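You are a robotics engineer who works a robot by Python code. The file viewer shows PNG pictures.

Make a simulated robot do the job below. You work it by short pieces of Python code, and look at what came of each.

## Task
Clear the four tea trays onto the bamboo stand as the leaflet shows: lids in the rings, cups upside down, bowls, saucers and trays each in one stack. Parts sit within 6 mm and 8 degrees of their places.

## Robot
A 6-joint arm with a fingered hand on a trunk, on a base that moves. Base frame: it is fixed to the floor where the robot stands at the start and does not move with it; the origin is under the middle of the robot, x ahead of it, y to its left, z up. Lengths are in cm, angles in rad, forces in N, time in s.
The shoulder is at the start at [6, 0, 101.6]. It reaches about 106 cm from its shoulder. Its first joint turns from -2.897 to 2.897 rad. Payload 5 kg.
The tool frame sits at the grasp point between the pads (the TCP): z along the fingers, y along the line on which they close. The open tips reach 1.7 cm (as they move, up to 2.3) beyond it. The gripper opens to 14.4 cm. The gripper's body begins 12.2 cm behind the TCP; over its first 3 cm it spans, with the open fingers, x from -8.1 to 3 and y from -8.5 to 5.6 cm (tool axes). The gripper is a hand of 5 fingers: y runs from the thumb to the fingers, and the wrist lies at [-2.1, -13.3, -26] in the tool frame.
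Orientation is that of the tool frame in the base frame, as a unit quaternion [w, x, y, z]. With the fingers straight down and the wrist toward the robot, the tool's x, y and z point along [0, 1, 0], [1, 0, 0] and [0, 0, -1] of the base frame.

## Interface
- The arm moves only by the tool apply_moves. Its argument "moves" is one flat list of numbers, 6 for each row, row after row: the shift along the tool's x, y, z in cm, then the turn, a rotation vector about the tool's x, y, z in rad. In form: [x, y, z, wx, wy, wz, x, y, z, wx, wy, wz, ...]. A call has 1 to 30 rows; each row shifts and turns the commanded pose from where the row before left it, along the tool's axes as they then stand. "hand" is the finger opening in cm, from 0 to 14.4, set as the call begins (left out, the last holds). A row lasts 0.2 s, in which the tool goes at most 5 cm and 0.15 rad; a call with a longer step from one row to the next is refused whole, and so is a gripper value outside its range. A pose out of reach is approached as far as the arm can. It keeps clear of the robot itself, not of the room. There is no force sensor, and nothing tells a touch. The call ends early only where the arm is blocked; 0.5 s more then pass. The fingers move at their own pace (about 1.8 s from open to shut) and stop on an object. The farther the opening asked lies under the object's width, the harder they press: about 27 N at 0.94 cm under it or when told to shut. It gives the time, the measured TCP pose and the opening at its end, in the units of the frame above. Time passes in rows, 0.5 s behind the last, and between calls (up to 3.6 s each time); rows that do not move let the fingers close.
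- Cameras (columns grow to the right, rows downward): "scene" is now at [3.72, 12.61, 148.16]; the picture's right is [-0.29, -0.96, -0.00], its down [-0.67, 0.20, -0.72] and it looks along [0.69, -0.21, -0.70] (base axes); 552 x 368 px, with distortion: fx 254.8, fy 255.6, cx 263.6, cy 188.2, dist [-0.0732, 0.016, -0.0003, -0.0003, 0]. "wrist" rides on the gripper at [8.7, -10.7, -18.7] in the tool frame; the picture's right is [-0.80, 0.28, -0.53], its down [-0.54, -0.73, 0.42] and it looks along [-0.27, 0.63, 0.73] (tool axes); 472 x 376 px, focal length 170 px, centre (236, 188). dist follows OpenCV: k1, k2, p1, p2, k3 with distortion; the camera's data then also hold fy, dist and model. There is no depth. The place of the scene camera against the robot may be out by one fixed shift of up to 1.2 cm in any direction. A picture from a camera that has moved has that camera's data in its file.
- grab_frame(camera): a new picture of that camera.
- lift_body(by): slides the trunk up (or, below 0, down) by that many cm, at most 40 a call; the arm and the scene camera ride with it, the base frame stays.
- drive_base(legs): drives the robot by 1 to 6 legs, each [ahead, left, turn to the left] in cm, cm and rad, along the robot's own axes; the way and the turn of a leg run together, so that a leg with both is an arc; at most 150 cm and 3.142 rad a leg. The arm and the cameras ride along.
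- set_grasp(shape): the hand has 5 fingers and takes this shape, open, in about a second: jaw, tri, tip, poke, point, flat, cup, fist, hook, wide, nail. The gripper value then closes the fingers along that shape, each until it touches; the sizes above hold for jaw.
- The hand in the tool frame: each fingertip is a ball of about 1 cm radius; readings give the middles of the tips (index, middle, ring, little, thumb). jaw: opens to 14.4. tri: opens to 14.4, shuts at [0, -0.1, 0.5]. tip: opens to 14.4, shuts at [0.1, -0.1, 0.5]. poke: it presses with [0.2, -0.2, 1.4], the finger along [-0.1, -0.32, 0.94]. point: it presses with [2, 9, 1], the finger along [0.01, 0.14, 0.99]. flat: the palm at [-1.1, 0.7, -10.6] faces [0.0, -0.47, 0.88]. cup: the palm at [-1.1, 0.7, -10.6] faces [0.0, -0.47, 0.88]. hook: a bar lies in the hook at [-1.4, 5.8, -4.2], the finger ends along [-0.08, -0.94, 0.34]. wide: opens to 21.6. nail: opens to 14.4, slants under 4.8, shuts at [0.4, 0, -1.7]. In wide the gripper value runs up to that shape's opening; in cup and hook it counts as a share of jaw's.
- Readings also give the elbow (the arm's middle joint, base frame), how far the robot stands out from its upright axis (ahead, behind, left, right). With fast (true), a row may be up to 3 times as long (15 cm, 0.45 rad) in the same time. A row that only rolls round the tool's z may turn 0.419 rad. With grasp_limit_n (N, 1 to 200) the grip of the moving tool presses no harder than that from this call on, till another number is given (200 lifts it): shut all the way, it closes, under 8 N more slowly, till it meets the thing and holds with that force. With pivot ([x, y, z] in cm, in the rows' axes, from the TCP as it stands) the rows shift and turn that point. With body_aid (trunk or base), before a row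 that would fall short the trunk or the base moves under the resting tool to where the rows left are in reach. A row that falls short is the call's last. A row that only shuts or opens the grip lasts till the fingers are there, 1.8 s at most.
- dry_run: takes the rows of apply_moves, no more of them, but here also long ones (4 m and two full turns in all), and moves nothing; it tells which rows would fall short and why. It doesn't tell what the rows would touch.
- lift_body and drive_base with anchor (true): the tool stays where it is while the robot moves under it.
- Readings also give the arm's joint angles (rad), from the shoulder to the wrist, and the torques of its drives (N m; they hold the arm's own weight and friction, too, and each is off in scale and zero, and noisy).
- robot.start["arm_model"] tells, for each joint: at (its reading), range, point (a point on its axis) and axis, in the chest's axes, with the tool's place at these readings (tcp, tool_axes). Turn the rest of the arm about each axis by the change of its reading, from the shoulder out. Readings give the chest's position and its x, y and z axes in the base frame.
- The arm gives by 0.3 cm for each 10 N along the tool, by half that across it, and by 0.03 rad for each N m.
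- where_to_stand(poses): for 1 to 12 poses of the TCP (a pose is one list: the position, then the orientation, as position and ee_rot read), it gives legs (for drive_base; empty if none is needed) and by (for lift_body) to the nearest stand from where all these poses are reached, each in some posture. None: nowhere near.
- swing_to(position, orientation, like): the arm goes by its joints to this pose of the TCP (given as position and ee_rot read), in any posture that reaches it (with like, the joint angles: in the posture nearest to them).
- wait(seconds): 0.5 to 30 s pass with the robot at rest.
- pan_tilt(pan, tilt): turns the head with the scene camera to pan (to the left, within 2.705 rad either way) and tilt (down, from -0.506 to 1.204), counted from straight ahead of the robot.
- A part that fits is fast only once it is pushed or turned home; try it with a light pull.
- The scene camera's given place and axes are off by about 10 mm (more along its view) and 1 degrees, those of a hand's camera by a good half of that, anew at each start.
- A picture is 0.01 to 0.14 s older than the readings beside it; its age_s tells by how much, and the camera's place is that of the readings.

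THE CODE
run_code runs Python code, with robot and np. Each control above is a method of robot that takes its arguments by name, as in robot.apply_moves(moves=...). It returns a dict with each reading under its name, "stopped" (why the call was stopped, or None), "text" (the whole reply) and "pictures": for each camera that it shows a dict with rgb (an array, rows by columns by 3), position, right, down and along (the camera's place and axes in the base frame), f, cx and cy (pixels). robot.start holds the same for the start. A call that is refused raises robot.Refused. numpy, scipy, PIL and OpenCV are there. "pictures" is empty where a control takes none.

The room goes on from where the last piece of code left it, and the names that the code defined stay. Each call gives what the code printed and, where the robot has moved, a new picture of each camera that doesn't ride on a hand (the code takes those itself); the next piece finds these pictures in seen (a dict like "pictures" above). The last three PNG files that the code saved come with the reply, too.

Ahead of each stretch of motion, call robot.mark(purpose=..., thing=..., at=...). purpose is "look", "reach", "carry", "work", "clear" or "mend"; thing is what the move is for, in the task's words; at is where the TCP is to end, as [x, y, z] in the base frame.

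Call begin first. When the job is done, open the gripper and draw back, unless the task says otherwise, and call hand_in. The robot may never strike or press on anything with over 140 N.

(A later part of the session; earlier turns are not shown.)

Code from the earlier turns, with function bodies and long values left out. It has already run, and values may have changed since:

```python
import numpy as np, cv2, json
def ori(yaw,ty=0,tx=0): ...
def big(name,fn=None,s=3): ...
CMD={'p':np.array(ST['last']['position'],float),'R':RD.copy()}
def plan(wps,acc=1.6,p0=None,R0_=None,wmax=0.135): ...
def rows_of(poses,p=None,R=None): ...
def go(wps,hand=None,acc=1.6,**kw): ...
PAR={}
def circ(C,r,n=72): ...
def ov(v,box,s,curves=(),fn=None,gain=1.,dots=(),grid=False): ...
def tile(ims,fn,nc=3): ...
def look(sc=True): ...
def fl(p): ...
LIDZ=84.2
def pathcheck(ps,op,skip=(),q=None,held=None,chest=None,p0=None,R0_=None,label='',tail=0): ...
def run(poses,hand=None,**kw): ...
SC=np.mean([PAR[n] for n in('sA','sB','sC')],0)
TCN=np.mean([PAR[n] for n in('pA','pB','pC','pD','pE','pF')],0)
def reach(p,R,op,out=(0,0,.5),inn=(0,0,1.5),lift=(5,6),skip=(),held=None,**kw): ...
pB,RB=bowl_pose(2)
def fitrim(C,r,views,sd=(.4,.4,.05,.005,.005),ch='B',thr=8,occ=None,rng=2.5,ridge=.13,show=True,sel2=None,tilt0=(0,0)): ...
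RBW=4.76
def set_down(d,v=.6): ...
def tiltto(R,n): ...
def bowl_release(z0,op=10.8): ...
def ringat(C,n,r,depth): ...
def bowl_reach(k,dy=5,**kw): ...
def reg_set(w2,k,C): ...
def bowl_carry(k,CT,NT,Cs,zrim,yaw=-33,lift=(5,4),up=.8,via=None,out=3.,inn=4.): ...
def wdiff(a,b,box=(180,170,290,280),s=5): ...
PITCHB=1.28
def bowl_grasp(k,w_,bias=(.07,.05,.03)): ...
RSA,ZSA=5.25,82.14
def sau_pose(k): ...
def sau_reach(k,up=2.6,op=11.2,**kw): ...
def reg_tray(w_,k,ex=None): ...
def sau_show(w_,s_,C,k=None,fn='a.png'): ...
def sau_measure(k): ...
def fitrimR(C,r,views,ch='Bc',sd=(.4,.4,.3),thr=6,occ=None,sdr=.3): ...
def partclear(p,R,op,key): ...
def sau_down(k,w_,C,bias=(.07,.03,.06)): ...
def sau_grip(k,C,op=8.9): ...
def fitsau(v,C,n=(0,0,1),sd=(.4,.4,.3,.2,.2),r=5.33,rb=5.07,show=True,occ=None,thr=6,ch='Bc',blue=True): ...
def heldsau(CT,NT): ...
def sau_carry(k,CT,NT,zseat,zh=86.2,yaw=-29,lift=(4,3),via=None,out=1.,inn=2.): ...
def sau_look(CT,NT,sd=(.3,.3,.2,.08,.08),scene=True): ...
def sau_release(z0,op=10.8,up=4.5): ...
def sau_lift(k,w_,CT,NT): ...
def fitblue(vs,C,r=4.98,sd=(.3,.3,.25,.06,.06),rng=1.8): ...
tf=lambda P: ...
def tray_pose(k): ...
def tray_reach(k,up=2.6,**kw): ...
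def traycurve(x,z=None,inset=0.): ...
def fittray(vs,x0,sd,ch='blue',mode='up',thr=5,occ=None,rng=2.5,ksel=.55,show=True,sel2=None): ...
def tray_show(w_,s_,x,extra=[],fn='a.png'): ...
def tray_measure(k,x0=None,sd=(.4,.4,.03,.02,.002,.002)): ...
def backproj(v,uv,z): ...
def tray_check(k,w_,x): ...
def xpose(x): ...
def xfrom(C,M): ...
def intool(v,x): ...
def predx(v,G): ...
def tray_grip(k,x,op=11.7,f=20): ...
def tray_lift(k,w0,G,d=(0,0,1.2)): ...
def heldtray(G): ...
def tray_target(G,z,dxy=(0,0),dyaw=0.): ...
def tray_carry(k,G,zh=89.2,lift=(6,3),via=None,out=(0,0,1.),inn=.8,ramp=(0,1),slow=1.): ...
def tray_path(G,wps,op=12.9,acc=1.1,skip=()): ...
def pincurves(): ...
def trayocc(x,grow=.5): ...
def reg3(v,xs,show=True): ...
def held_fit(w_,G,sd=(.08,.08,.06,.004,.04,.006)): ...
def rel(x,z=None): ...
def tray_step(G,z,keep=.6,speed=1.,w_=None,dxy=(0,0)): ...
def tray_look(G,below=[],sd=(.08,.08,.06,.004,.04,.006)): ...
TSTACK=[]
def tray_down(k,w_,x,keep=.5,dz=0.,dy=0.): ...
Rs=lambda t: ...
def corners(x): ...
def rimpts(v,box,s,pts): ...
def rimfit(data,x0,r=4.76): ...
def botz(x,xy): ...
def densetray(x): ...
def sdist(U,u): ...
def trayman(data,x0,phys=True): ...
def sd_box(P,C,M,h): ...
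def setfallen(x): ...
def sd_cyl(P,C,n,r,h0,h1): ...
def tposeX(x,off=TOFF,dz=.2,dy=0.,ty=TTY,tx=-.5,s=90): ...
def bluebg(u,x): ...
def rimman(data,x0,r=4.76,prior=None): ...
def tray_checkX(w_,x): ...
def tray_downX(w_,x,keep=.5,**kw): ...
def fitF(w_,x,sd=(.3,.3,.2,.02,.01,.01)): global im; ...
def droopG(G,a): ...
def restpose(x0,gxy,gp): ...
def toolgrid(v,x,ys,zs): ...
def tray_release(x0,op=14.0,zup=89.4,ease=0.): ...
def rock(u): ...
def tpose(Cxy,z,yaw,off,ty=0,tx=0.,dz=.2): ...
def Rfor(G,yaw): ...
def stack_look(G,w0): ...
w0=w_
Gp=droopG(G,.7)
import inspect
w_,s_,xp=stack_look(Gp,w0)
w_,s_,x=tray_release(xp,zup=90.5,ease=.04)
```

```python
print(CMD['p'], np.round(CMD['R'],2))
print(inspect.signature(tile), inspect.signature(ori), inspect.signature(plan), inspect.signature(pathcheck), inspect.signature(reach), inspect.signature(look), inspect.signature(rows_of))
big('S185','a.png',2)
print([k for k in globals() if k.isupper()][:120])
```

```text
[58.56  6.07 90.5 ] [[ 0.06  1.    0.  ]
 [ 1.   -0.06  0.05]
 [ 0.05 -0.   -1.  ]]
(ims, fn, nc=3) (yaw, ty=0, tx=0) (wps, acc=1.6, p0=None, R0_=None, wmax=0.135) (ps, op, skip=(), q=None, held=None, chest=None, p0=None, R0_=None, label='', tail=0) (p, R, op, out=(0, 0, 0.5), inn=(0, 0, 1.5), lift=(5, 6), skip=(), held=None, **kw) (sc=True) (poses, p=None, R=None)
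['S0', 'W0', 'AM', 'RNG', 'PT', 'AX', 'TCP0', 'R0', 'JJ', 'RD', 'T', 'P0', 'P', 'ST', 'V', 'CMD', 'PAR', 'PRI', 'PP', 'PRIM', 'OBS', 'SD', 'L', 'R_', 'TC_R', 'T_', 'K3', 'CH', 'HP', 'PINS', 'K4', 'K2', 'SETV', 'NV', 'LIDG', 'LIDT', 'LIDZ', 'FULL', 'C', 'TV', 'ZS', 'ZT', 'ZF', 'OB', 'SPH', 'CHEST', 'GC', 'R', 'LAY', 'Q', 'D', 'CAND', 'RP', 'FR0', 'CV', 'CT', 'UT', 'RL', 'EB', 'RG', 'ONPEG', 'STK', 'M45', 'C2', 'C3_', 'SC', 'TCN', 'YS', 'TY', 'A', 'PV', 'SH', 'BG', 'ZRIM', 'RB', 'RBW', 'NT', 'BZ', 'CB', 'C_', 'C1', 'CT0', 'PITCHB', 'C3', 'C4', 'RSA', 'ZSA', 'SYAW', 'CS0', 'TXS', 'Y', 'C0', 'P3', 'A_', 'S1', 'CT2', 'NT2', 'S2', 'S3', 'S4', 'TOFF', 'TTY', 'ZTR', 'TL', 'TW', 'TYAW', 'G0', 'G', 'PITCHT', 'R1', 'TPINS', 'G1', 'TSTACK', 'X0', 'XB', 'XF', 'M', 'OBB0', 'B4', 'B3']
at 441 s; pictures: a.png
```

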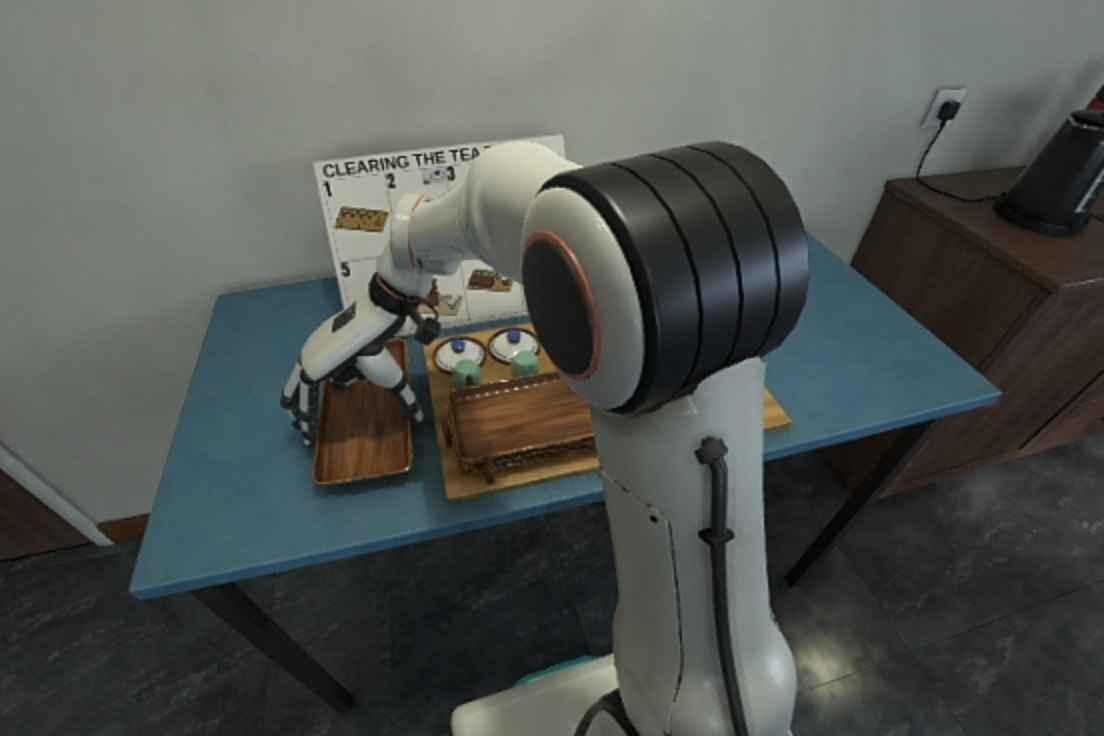

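```python
print(np.round(ori(0),2), np.round(ori(-30),2))
cands=[[((60.5,3,95.5),None,4,3.0),((63,-12,101),ori(-15),8,4.5),((53,-43,102),ori(-40),0,4.5)],
       [((61.5,3,95.5),None,4,3.0),((64,-12,101),ori(-15),8,4.5),((55,-43,102),ori(-35),0,4.5)]]
for wps in cands:
    ps=plan([(np.array(w[0],float),)+w[1:] for w in wps])
    print(len(ps))
    try:
        print(pathcheck(ps,14.0))
    except Exception as e: print('pc',e)
    d=robot.dry_run(moves=fl(rows_of(ps)) if False else list(np.array(rows_of(ps)).ravel()))
    print(d['text'][:600])
```

```text
[[ 0.  1.  0.]
 [ 1.  0.  0.]
 [ 0.  0. -1.]] [[ 0.5   0.87  0.  ]
 [ 0.87 -0.5   0.  ]
 [ 0.    0.   -1.  ]]
16
 rows 16 ik 0.0 dq [0.09 0.06 0.06 0.03 0.06 0.1 ] J4max 2.36 J6 0.66 1.01 J7 -0.7 -0.16 
    clear [(2.42, 'stackT', 'middletip', 0), (9.72, 'stackB', 'middletip', 9)] held 
[ 1.02  0.07  0.    1.6  -0.02  1.01 -0.7 ]
every row is in reach
fingertips at the last pose, as now bent (base frame): [[59.9, -47.3, 101.4], [58.2, -49.2, 101.3], [49.9, -45.1, 110.1], [48.8, -46.4, 110.9], [46.8, -37.9, 101.6]]
16
 rows 16 ik 0.0 dq [0.09 0.06 0.07 0.03 0.05 0.09] J4max 2.36 J6 0.66 1.05 J7 -0.8 -0.16 
    clear [(2.43, 'stackT', 'middletip', 0), (9.96, 'stackB', 'middletip', 9)] held 
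[ 1.01  0.11  0.    1.55  0.02  1.05 -0.8 ]
every row is in reach
fingertips at the last pose, as now bent (base frame): [[62.3, -46.7, 101.4], [60.8, -48.7, 101.3], [52.1, -45.4, 110.1], [51.1, -46.7, 110.9], [48.4, -38.5, 101.6]]
at 441 s; pictures: scene
```

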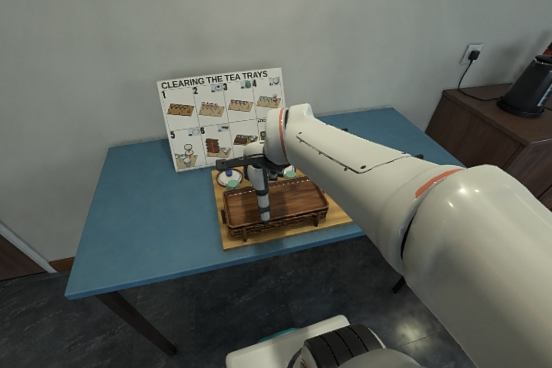

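```python
ps=plan([(np.array(w[0],float),)+w[1:] for w in cands[1]])
robot.mark(purpose='clear',thing='bamboo stand with the stacked trays',at=[55,-43,102])
r=run(ps,hand=14.4)
print(r['stopped'])
w_,s_=look()
big(w_,'a.png',3)
ov(s_,(195,135,405,260),7,fn='b.png')
```

```text
t 445.6 p [55.0, -43.08, 101.91] err [ 0.   -0.08 -0.09] rot [-0.04 -0.41  0.03] open 13.81 J [1.009, 0.106, 0.0, 1.557, 0.031, 1.04, -0.799] tau [-0.16, -22.25, -0.06, -18.01, 1.0, -1.46, -0.04]
None
view 190: tool [ 54.9  -43.   101.94] err [-0.1   0.   -0.06] rot [-0.   -0.36  0.16] tips [1.18, 7.57, 0.56] [-1.29, 8.23, 0.59] [0.15, -8.11, 0.31]
at 447 s; pictures: scene, a.png, b.png
```

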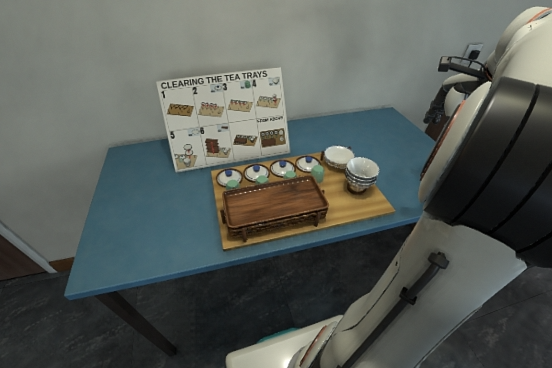

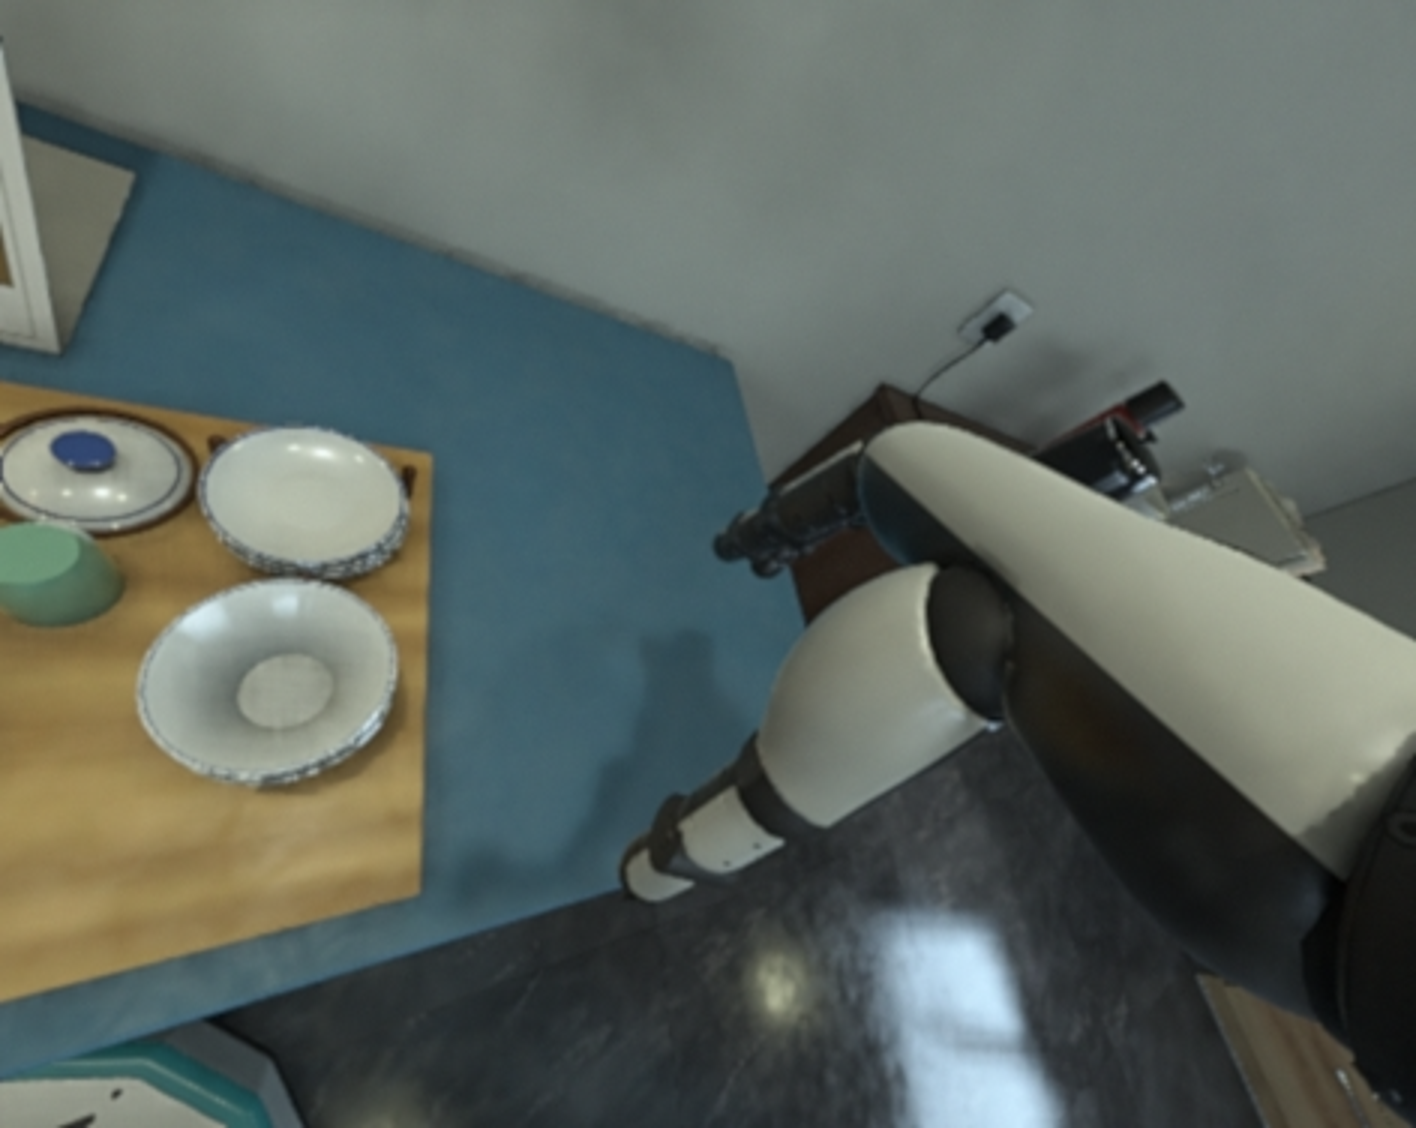

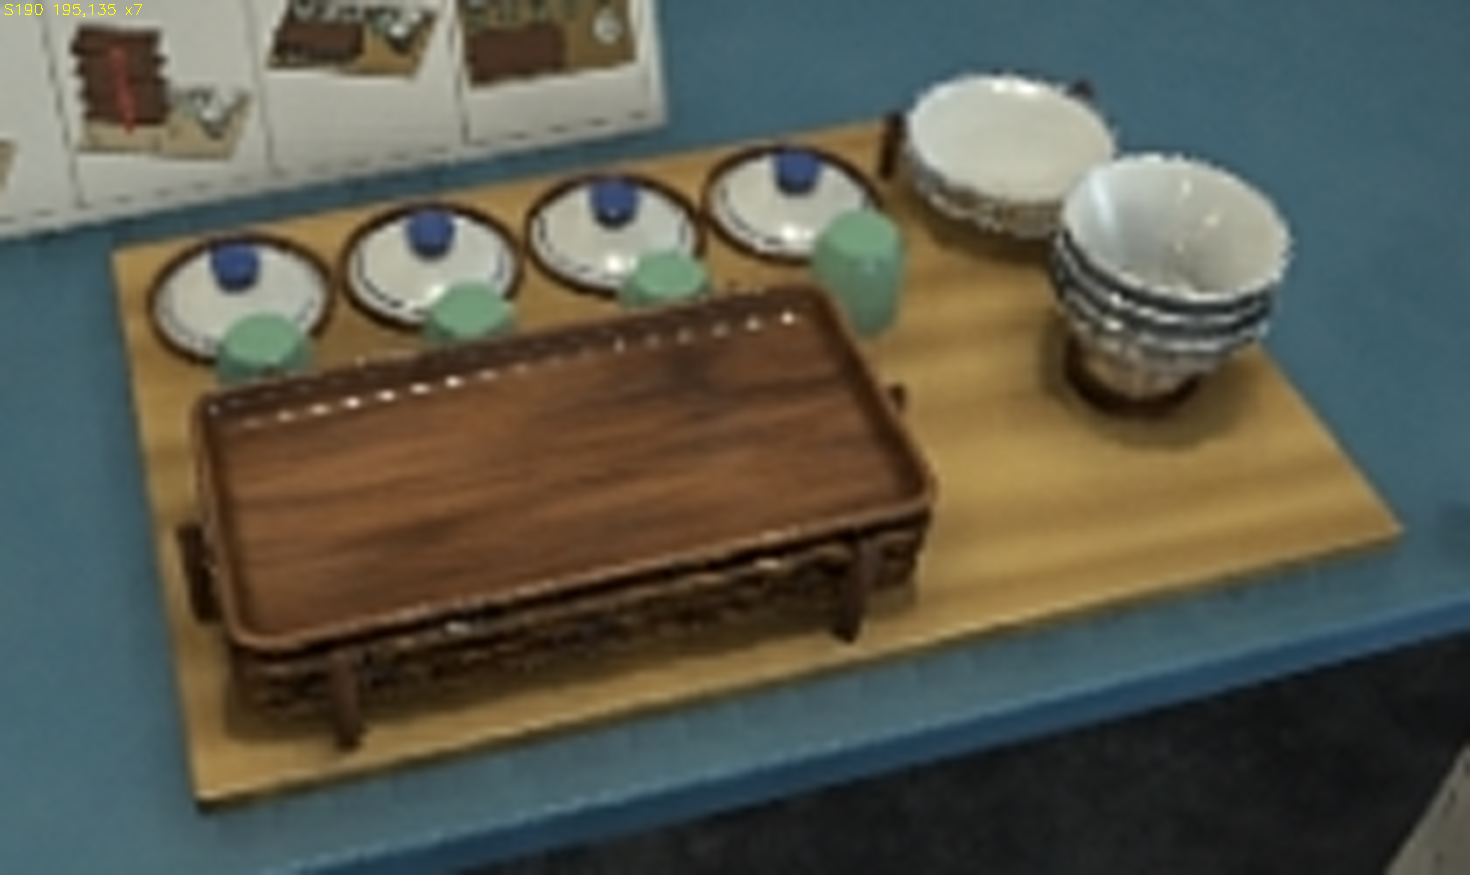

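```python
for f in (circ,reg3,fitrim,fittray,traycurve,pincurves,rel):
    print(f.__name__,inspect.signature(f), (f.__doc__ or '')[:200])
print({k:np.round(v,2).tolist() for k,v in PAR.items() if not k.startswith(('d','c'))})
print(RB,RBW,RSA,ZSA,PITCHB,SC,TCN,LIDZ if 'LIDZ' in globals() else None)
print([np.round(t,2) for t in TSTACK])
print(np.shape(circ(np.array([60,-26.7,90.]),4.5)) if True else '')
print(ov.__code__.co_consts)
```

```text
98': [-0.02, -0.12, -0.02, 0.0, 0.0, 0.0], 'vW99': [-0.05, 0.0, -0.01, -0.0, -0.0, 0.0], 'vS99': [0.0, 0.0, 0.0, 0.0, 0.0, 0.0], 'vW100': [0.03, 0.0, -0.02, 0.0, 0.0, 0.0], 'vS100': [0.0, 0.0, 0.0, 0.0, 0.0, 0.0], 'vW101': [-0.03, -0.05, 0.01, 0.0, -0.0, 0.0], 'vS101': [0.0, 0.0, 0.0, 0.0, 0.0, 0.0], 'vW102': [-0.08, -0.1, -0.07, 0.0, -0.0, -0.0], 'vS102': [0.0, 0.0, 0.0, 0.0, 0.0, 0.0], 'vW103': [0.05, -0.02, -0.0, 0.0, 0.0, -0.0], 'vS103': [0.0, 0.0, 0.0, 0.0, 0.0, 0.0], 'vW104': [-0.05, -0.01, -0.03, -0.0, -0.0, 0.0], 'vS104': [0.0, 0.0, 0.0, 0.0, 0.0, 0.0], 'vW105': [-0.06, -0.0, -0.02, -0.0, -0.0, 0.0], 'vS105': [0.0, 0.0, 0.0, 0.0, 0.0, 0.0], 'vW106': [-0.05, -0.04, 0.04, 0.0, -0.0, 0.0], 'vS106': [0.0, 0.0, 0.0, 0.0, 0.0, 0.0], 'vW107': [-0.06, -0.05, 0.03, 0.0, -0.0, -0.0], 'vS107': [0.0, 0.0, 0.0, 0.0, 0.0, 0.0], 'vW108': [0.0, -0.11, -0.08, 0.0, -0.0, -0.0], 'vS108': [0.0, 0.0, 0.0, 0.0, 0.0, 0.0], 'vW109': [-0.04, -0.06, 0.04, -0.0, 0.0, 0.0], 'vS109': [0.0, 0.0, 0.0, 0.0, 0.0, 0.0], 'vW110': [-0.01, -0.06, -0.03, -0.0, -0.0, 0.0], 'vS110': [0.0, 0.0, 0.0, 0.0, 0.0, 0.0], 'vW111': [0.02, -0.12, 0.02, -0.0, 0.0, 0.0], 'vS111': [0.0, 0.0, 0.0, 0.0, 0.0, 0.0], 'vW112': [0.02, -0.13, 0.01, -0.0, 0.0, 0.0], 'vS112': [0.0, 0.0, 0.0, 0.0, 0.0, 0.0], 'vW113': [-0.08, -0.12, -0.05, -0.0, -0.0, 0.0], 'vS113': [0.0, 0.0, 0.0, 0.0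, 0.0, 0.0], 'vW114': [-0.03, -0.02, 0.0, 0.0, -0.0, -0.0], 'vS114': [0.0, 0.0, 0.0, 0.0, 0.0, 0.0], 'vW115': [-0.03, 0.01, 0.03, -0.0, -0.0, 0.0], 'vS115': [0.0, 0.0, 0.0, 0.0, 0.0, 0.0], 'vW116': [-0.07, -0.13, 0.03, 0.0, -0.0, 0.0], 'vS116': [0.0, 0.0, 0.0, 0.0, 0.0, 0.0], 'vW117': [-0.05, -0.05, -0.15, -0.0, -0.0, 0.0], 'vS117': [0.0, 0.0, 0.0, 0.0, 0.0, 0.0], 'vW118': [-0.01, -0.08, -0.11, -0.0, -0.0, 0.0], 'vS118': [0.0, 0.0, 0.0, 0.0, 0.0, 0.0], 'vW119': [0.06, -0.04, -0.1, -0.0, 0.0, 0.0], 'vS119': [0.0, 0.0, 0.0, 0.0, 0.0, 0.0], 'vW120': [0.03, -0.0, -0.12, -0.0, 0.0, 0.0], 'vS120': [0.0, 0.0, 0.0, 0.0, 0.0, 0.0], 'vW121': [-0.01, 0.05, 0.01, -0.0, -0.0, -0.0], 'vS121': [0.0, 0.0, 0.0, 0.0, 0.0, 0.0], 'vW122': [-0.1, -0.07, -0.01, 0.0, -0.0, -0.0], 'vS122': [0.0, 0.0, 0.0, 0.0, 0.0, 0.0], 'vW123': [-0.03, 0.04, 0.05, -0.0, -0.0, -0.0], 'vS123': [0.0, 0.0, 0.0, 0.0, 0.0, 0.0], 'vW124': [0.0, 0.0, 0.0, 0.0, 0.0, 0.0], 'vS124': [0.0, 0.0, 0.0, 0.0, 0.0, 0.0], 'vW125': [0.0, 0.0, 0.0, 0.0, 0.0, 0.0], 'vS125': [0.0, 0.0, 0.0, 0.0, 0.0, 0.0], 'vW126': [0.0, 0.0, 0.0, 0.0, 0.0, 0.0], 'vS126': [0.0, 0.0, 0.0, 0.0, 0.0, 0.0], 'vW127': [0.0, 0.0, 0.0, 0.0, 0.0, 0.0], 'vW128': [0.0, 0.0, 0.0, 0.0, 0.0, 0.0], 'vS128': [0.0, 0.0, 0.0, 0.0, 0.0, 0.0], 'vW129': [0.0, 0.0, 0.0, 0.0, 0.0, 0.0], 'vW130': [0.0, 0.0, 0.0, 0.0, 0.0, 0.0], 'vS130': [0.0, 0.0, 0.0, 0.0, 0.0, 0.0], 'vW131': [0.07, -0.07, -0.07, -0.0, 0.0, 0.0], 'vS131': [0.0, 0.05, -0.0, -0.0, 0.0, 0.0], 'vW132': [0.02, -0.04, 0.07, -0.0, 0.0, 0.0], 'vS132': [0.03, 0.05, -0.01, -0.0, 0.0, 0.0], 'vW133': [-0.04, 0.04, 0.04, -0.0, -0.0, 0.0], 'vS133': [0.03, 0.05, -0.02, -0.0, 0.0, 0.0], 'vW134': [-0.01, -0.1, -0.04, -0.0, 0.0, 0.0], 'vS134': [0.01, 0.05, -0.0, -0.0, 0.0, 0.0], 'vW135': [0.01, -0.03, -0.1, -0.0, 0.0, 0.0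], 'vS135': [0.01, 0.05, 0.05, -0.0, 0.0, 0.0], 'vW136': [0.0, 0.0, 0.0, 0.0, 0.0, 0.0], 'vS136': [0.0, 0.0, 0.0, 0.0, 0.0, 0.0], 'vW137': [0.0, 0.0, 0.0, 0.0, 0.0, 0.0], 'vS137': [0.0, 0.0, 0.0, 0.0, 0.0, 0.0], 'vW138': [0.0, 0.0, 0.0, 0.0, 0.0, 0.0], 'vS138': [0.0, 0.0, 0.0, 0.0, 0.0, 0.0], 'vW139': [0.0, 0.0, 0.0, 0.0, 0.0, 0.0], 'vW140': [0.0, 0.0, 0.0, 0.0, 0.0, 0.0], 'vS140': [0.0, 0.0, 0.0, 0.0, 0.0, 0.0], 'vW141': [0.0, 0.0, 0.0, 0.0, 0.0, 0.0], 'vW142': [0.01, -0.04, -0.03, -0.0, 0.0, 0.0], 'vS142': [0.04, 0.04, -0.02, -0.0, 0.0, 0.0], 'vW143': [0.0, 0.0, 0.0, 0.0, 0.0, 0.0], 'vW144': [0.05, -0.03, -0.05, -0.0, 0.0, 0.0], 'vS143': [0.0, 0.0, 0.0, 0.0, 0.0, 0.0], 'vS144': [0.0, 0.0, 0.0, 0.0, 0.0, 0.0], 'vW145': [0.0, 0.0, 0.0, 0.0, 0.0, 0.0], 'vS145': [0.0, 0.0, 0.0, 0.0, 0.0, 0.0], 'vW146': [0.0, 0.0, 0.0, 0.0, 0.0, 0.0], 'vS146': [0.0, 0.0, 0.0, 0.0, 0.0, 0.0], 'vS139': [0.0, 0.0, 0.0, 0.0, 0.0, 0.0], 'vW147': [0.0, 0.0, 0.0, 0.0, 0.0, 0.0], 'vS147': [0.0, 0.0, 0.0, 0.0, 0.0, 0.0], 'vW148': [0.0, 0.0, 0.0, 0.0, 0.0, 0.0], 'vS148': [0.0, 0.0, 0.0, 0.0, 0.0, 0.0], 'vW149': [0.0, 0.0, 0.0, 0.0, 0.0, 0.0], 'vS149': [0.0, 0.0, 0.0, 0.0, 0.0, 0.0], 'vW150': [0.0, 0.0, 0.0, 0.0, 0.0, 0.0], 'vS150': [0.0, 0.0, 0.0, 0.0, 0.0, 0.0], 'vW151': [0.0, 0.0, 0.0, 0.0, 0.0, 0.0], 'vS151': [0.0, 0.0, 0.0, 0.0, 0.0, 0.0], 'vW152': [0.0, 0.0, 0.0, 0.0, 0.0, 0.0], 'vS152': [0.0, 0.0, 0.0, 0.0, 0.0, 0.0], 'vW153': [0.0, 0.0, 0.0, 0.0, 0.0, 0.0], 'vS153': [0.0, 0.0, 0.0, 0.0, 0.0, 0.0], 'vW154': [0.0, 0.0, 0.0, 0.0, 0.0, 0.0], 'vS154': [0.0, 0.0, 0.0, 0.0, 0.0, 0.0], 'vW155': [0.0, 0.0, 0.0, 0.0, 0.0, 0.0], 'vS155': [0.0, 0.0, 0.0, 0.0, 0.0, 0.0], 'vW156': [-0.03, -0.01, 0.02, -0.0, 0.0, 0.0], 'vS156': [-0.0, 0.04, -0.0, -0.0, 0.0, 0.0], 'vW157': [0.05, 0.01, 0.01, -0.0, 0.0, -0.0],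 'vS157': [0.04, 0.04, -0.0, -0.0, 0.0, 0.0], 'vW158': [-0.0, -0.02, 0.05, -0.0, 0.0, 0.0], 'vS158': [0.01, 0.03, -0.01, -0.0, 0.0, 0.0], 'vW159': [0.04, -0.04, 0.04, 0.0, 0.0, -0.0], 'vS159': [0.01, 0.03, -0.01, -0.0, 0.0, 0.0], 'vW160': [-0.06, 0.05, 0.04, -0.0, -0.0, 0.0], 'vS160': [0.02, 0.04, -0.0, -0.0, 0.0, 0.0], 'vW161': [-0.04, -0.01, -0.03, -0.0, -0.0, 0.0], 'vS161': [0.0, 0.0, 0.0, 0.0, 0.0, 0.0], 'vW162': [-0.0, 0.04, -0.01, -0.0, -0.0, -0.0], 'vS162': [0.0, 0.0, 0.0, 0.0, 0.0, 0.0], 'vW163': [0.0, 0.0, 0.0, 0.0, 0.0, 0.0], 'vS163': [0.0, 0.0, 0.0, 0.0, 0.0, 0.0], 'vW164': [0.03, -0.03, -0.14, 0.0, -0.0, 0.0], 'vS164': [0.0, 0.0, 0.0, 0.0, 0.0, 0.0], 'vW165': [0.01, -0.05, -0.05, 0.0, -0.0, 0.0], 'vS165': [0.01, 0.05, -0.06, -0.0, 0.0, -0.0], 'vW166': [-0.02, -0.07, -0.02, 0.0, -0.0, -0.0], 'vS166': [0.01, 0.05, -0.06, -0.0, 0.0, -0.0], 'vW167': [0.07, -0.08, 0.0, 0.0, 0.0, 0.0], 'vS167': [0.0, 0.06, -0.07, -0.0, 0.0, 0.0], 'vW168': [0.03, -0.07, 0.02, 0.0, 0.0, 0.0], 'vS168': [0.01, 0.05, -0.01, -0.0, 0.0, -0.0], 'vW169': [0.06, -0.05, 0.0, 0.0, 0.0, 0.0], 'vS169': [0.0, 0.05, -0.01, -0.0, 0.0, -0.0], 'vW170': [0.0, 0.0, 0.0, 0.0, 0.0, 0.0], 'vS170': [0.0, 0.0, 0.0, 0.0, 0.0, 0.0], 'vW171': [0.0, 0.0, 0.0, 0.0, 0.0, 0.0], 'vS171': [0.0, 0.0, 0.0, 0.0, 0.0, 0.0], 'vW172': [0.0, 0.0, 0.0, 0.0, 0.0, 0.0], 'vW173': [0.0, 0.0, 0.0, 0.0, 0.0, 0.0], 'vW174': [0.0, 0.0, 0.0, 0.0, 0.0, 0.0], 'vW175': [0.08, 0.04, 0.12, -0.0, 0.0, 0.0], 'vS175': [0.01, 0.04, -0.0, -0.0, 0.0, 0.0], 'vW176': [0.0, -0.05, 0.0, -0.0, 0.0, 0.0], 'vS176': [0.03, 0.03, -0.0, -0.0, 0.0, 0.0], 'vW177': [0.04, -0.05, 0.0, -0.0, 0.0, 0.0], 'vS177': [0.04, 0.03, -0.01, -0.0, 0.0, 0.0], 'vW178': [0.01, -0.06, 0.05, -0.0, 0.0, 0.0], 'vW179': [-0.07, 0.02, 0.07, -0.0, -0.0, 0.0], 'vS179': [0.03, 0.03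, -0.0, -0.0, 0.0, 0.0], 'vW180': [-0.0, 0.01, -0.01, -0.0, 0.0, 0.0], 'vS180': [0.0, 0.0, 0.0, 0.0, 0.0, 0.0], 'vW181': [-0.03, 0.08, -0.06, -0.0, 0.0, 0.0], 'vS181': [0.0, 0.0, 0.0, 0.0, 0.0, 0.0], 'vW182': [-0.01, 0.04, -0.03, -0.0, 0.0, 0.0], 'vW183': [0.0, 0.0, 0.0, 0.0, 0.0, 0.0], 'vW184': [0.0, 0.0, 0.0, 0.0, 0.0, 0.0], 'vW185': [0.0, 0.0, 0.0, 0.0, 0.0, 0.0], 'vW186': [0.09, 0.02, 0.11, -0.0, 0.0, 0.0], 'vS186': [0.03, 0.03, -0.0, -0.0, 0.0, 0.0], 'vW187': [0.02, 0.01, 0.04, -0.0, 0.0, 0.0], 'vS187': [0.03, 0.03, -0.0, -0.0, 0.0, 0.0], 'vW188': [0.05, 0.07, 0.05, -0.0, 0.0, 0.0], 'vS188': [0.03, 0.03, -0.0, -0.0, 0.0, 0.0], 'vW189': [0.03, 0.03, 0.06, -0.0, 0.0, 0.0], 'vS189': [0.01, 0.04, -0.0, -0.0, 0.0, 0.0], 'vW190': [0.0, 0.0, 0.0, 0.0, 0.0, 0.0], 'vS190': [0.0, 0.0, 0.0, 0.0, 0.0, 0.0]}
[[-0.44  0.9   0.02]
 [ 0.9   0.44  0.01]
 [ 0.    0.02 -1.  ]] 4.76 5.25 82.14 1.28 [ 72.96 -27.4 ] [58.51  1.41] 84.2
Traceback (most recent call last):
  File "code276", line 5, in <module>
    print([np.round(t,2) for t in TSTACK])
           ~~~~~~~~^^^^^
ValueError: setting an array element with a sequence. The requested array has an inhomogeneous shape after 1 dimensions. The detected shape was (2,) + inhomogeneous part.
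at 447 s; pictures: none, as the robot has not moved
```

```python
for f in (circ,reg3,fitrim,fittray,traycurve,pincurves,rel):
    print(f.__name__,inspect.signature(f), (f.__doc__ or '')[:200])
print({k:np.round(v,2).tolist() for k,v in PAR.items() if not k.startswith(('v',))})
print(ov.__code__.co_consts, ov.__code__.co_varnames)
```

```text
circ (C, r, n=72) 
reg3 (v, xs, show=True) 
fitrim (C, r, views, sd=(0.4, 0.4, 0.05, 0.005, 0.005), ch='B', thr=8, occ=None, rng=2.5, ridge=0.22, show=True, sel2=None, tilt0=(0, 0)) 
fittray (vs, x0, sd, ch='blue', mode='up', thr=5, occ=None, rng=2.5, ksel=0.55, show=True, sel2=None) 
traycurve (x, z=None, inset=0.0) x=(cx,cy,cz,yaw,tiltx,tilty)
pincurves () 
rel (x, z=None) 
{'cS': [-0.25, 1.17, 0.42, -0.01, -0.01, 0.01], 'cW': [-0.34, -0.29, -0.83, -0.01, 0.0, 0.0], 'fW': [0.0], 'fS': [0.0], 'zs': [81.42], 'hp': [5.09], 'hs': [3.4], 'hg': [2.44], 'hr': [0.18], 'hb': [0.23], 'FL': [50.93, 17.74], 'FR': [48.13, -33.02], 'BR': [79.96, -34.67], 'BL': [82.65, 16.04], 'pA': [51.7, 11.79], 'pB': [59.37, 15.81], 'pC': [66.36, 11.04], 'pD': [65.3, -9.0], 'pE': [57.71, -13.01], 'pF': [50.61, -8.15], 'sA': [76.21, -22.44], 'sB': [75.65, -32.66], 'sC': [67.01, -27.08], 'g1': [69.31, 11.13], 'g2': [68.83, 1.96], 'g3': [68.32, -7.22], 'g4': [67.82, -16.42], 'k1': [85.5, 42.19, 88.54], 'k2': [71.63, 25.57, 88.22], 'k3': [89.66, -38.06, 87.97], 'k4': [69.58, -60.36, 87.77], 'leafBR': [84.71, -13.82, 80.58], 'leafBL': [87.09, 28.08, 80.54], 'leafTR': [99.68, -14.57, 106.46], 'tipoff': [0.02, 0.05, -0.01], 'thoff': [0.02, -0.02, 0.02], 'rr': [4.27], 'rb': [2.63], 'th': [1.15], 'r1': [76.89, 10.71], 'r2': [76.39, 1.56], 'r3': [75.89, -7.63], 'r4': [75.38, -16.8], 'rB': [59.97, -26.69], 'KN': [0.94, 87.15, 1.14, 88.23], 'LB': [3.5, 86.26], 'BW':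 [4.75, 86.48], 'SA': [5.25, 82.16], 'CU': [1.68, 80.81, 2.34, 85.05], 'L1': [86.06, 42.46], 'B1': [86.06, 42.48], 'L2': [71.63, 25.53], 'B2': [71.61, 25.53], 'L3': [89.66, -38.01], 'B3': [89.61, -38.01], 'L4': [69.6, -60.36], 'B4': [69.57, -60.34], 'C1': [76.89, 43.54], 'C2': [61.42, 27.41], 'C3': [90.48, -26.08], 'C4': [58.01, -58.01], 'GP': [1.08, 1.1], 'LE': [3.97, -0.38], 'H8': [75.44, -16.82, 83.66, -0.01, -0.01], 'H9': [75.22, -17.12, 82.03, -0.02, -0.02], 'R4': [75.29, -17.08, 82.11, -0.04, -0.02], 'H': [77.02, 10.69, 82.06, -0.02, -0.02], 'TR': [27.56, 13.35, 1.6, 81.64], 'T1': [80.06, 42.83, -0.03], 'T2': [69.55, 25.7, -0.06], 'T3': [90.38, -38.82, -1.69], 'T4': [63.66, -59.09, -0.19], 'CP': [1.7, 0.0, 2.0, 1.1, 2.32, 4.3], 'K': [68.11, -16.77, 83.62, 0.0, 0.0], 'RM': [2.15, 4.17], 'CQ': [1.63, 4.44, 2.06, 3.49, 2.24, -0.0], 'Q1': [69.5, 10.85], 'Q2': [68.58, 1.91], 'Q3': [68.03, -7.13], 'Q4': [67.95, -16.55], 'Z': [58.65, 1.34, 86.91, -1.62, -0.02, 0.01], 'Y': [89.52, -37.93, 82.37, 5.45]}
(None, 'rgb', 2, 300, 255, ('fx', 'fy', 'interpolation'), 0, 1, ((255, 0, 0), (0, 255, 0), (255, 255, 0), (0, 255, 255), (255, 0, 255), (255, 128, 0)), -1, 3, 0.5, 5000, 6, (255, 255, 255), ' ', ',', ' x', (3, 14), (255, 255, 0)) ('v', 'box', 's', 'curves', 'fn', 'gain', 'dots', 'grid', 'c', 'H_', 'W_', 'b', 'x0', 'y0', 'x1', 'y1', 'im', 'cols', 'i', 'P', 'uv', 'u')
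at 447 s; pictures: none, as the robot has not moved
```

```python
try: reg3(w_,[],show=True)
except Exception as e: print('reg',e)
try: reg3(s_,[x],show=True)
except Exception as e: print('reg',e)
bow=circ(np.r_[PAR['rB'],90.0],4.76); 
cur_l=np.vstack([circ(np.r_[PAR['r%d'%i],82.0],3.9,48) for i in (1,2,3,4)])
cur_c=np.vstack([circ(np.r_[PAR['g%d'%i],85.9],1.63,24) for i in (1,2,3,4)])
xb=fitrim(np.r_[PAR['rB'],90.0],4.76,[w_],sd=(.4,.4,.1,.02,.02))
print('bowl',xb)
for z in (84.3,):
    xs=fitrim(np.r_[SC,z],5.25,[w_],sd=(.4,.4,.4,.01,.01)); print('saucer',xs)
sau=circ(np.r_[SC,84.4],5.25)
tr=traycurve(np.array([TCN[0],TCN[1],87.15,x[3]-np.radians(.62),0,0]))
ov(w_,(0,125,160,275),8,curves=[bow,sau,cur_l,cur_c],fn='a.png')
ov(s_,(205,140,400,255),8,curves=[bow,sau,cur_l,cur_c,tr],fn='b.png')
```

```text
W190 reg [-0.12 -0.06  0.04] [ 0.02 -0.03  0.04] [('eFR', 60, -0.1, 0.2), ('eBR', 17, -0.4, 0.7), ('eFL', 17, -0.5, 0.7)]
S190 reg [ 0.03  0.05 -0.08] [-0.02  0.04  0.01] [('pB', 3, -1.6, 1.6), ('eFR', 20, 0.3, 0.3), ('eBR', 39, 0.6, 0.9), ('eBL', 60, -0.1, 0.3), ('eFL', 60, 0.4, 0.6)]
rim [ 60.   -26.57  90.06] tilt [-0.3  -0.07] sd [0.02 0.02 0.06] [0.75 0.68] [(('W190', 'Ze'), 69, 1.3), (('W190', 'Zr'), 17, 3.8)]
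bowl (array([ 60.  , -26.57,  90.06]), array([-0.  ,  0.01,  1.  ]))
rim [ 72.76 -27.29  84.84] tilt [ 0.26 -0.52] sd [0.09 0.02 0.13] [0.52 0.52] [(('W190', 'Ze'), 39, 2.2)]
saucer (array([ 72.76, -27.29,  84.84]), array([-0.01, -0.  ,  1.  ]))
at 447 s; pictures: a.png, b.png
```

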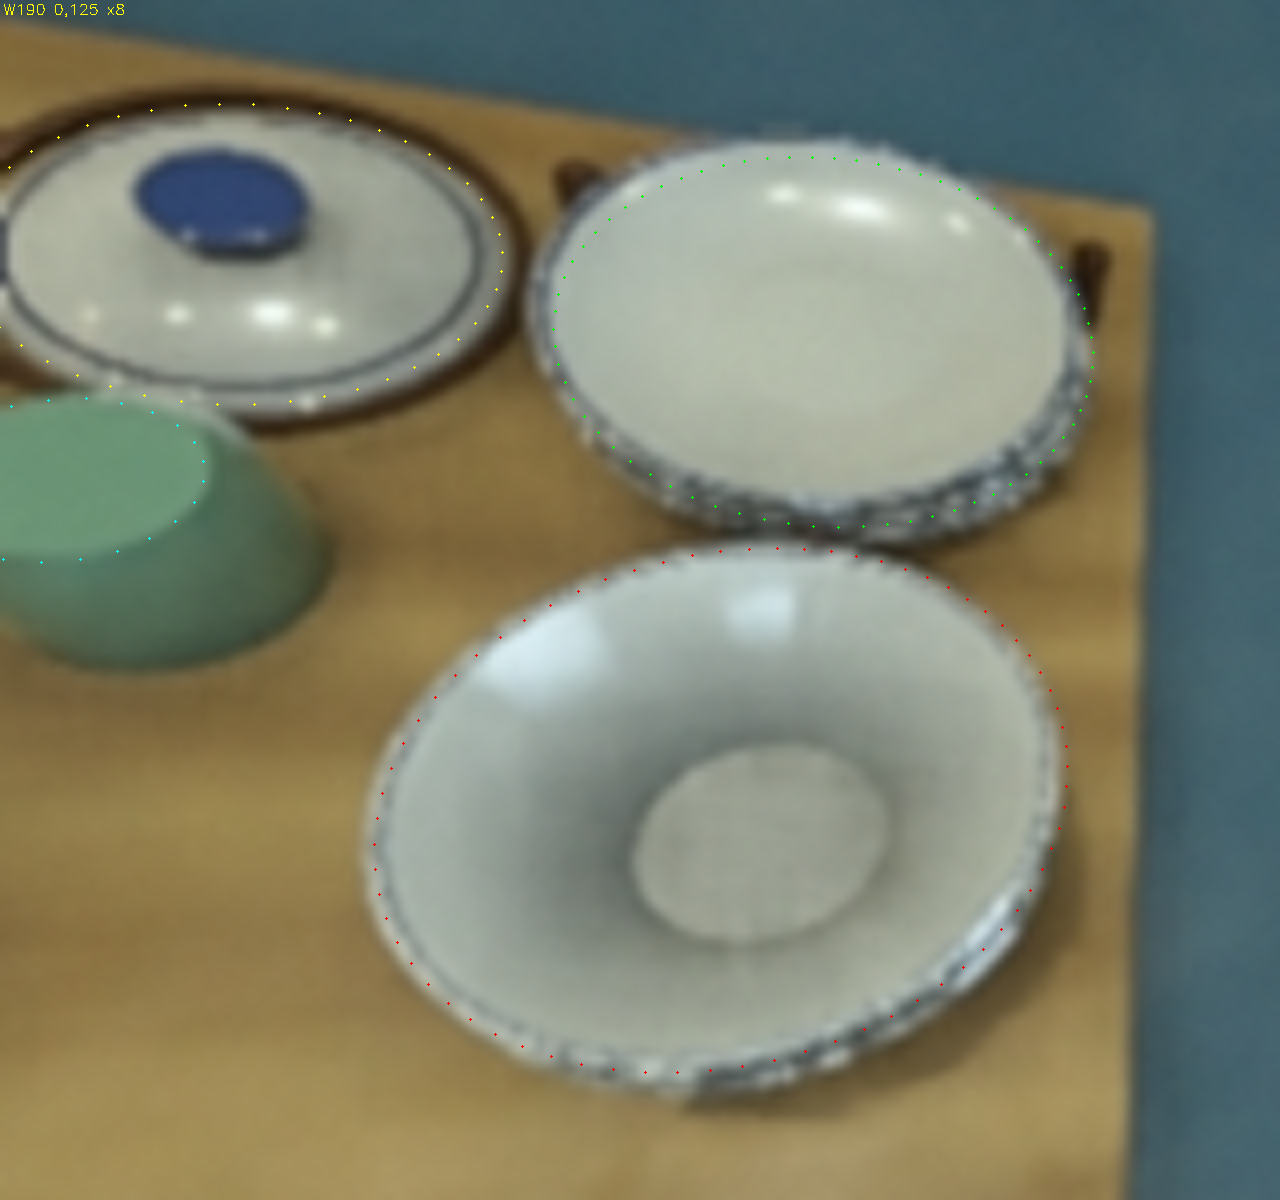

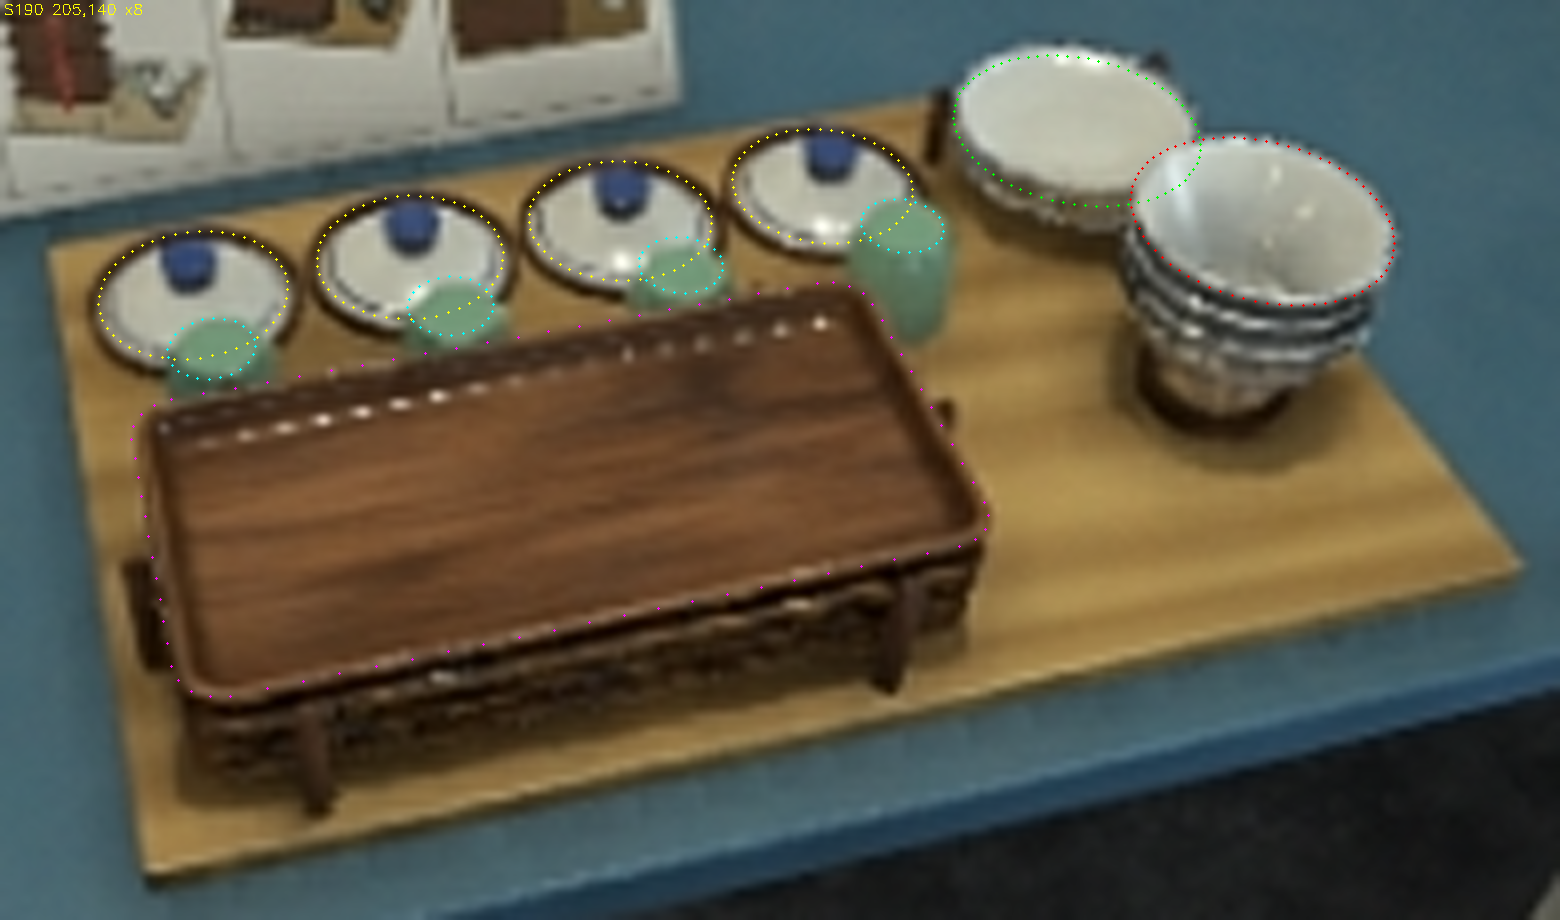

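Request:
hand_in()

```text
Handed in.
```

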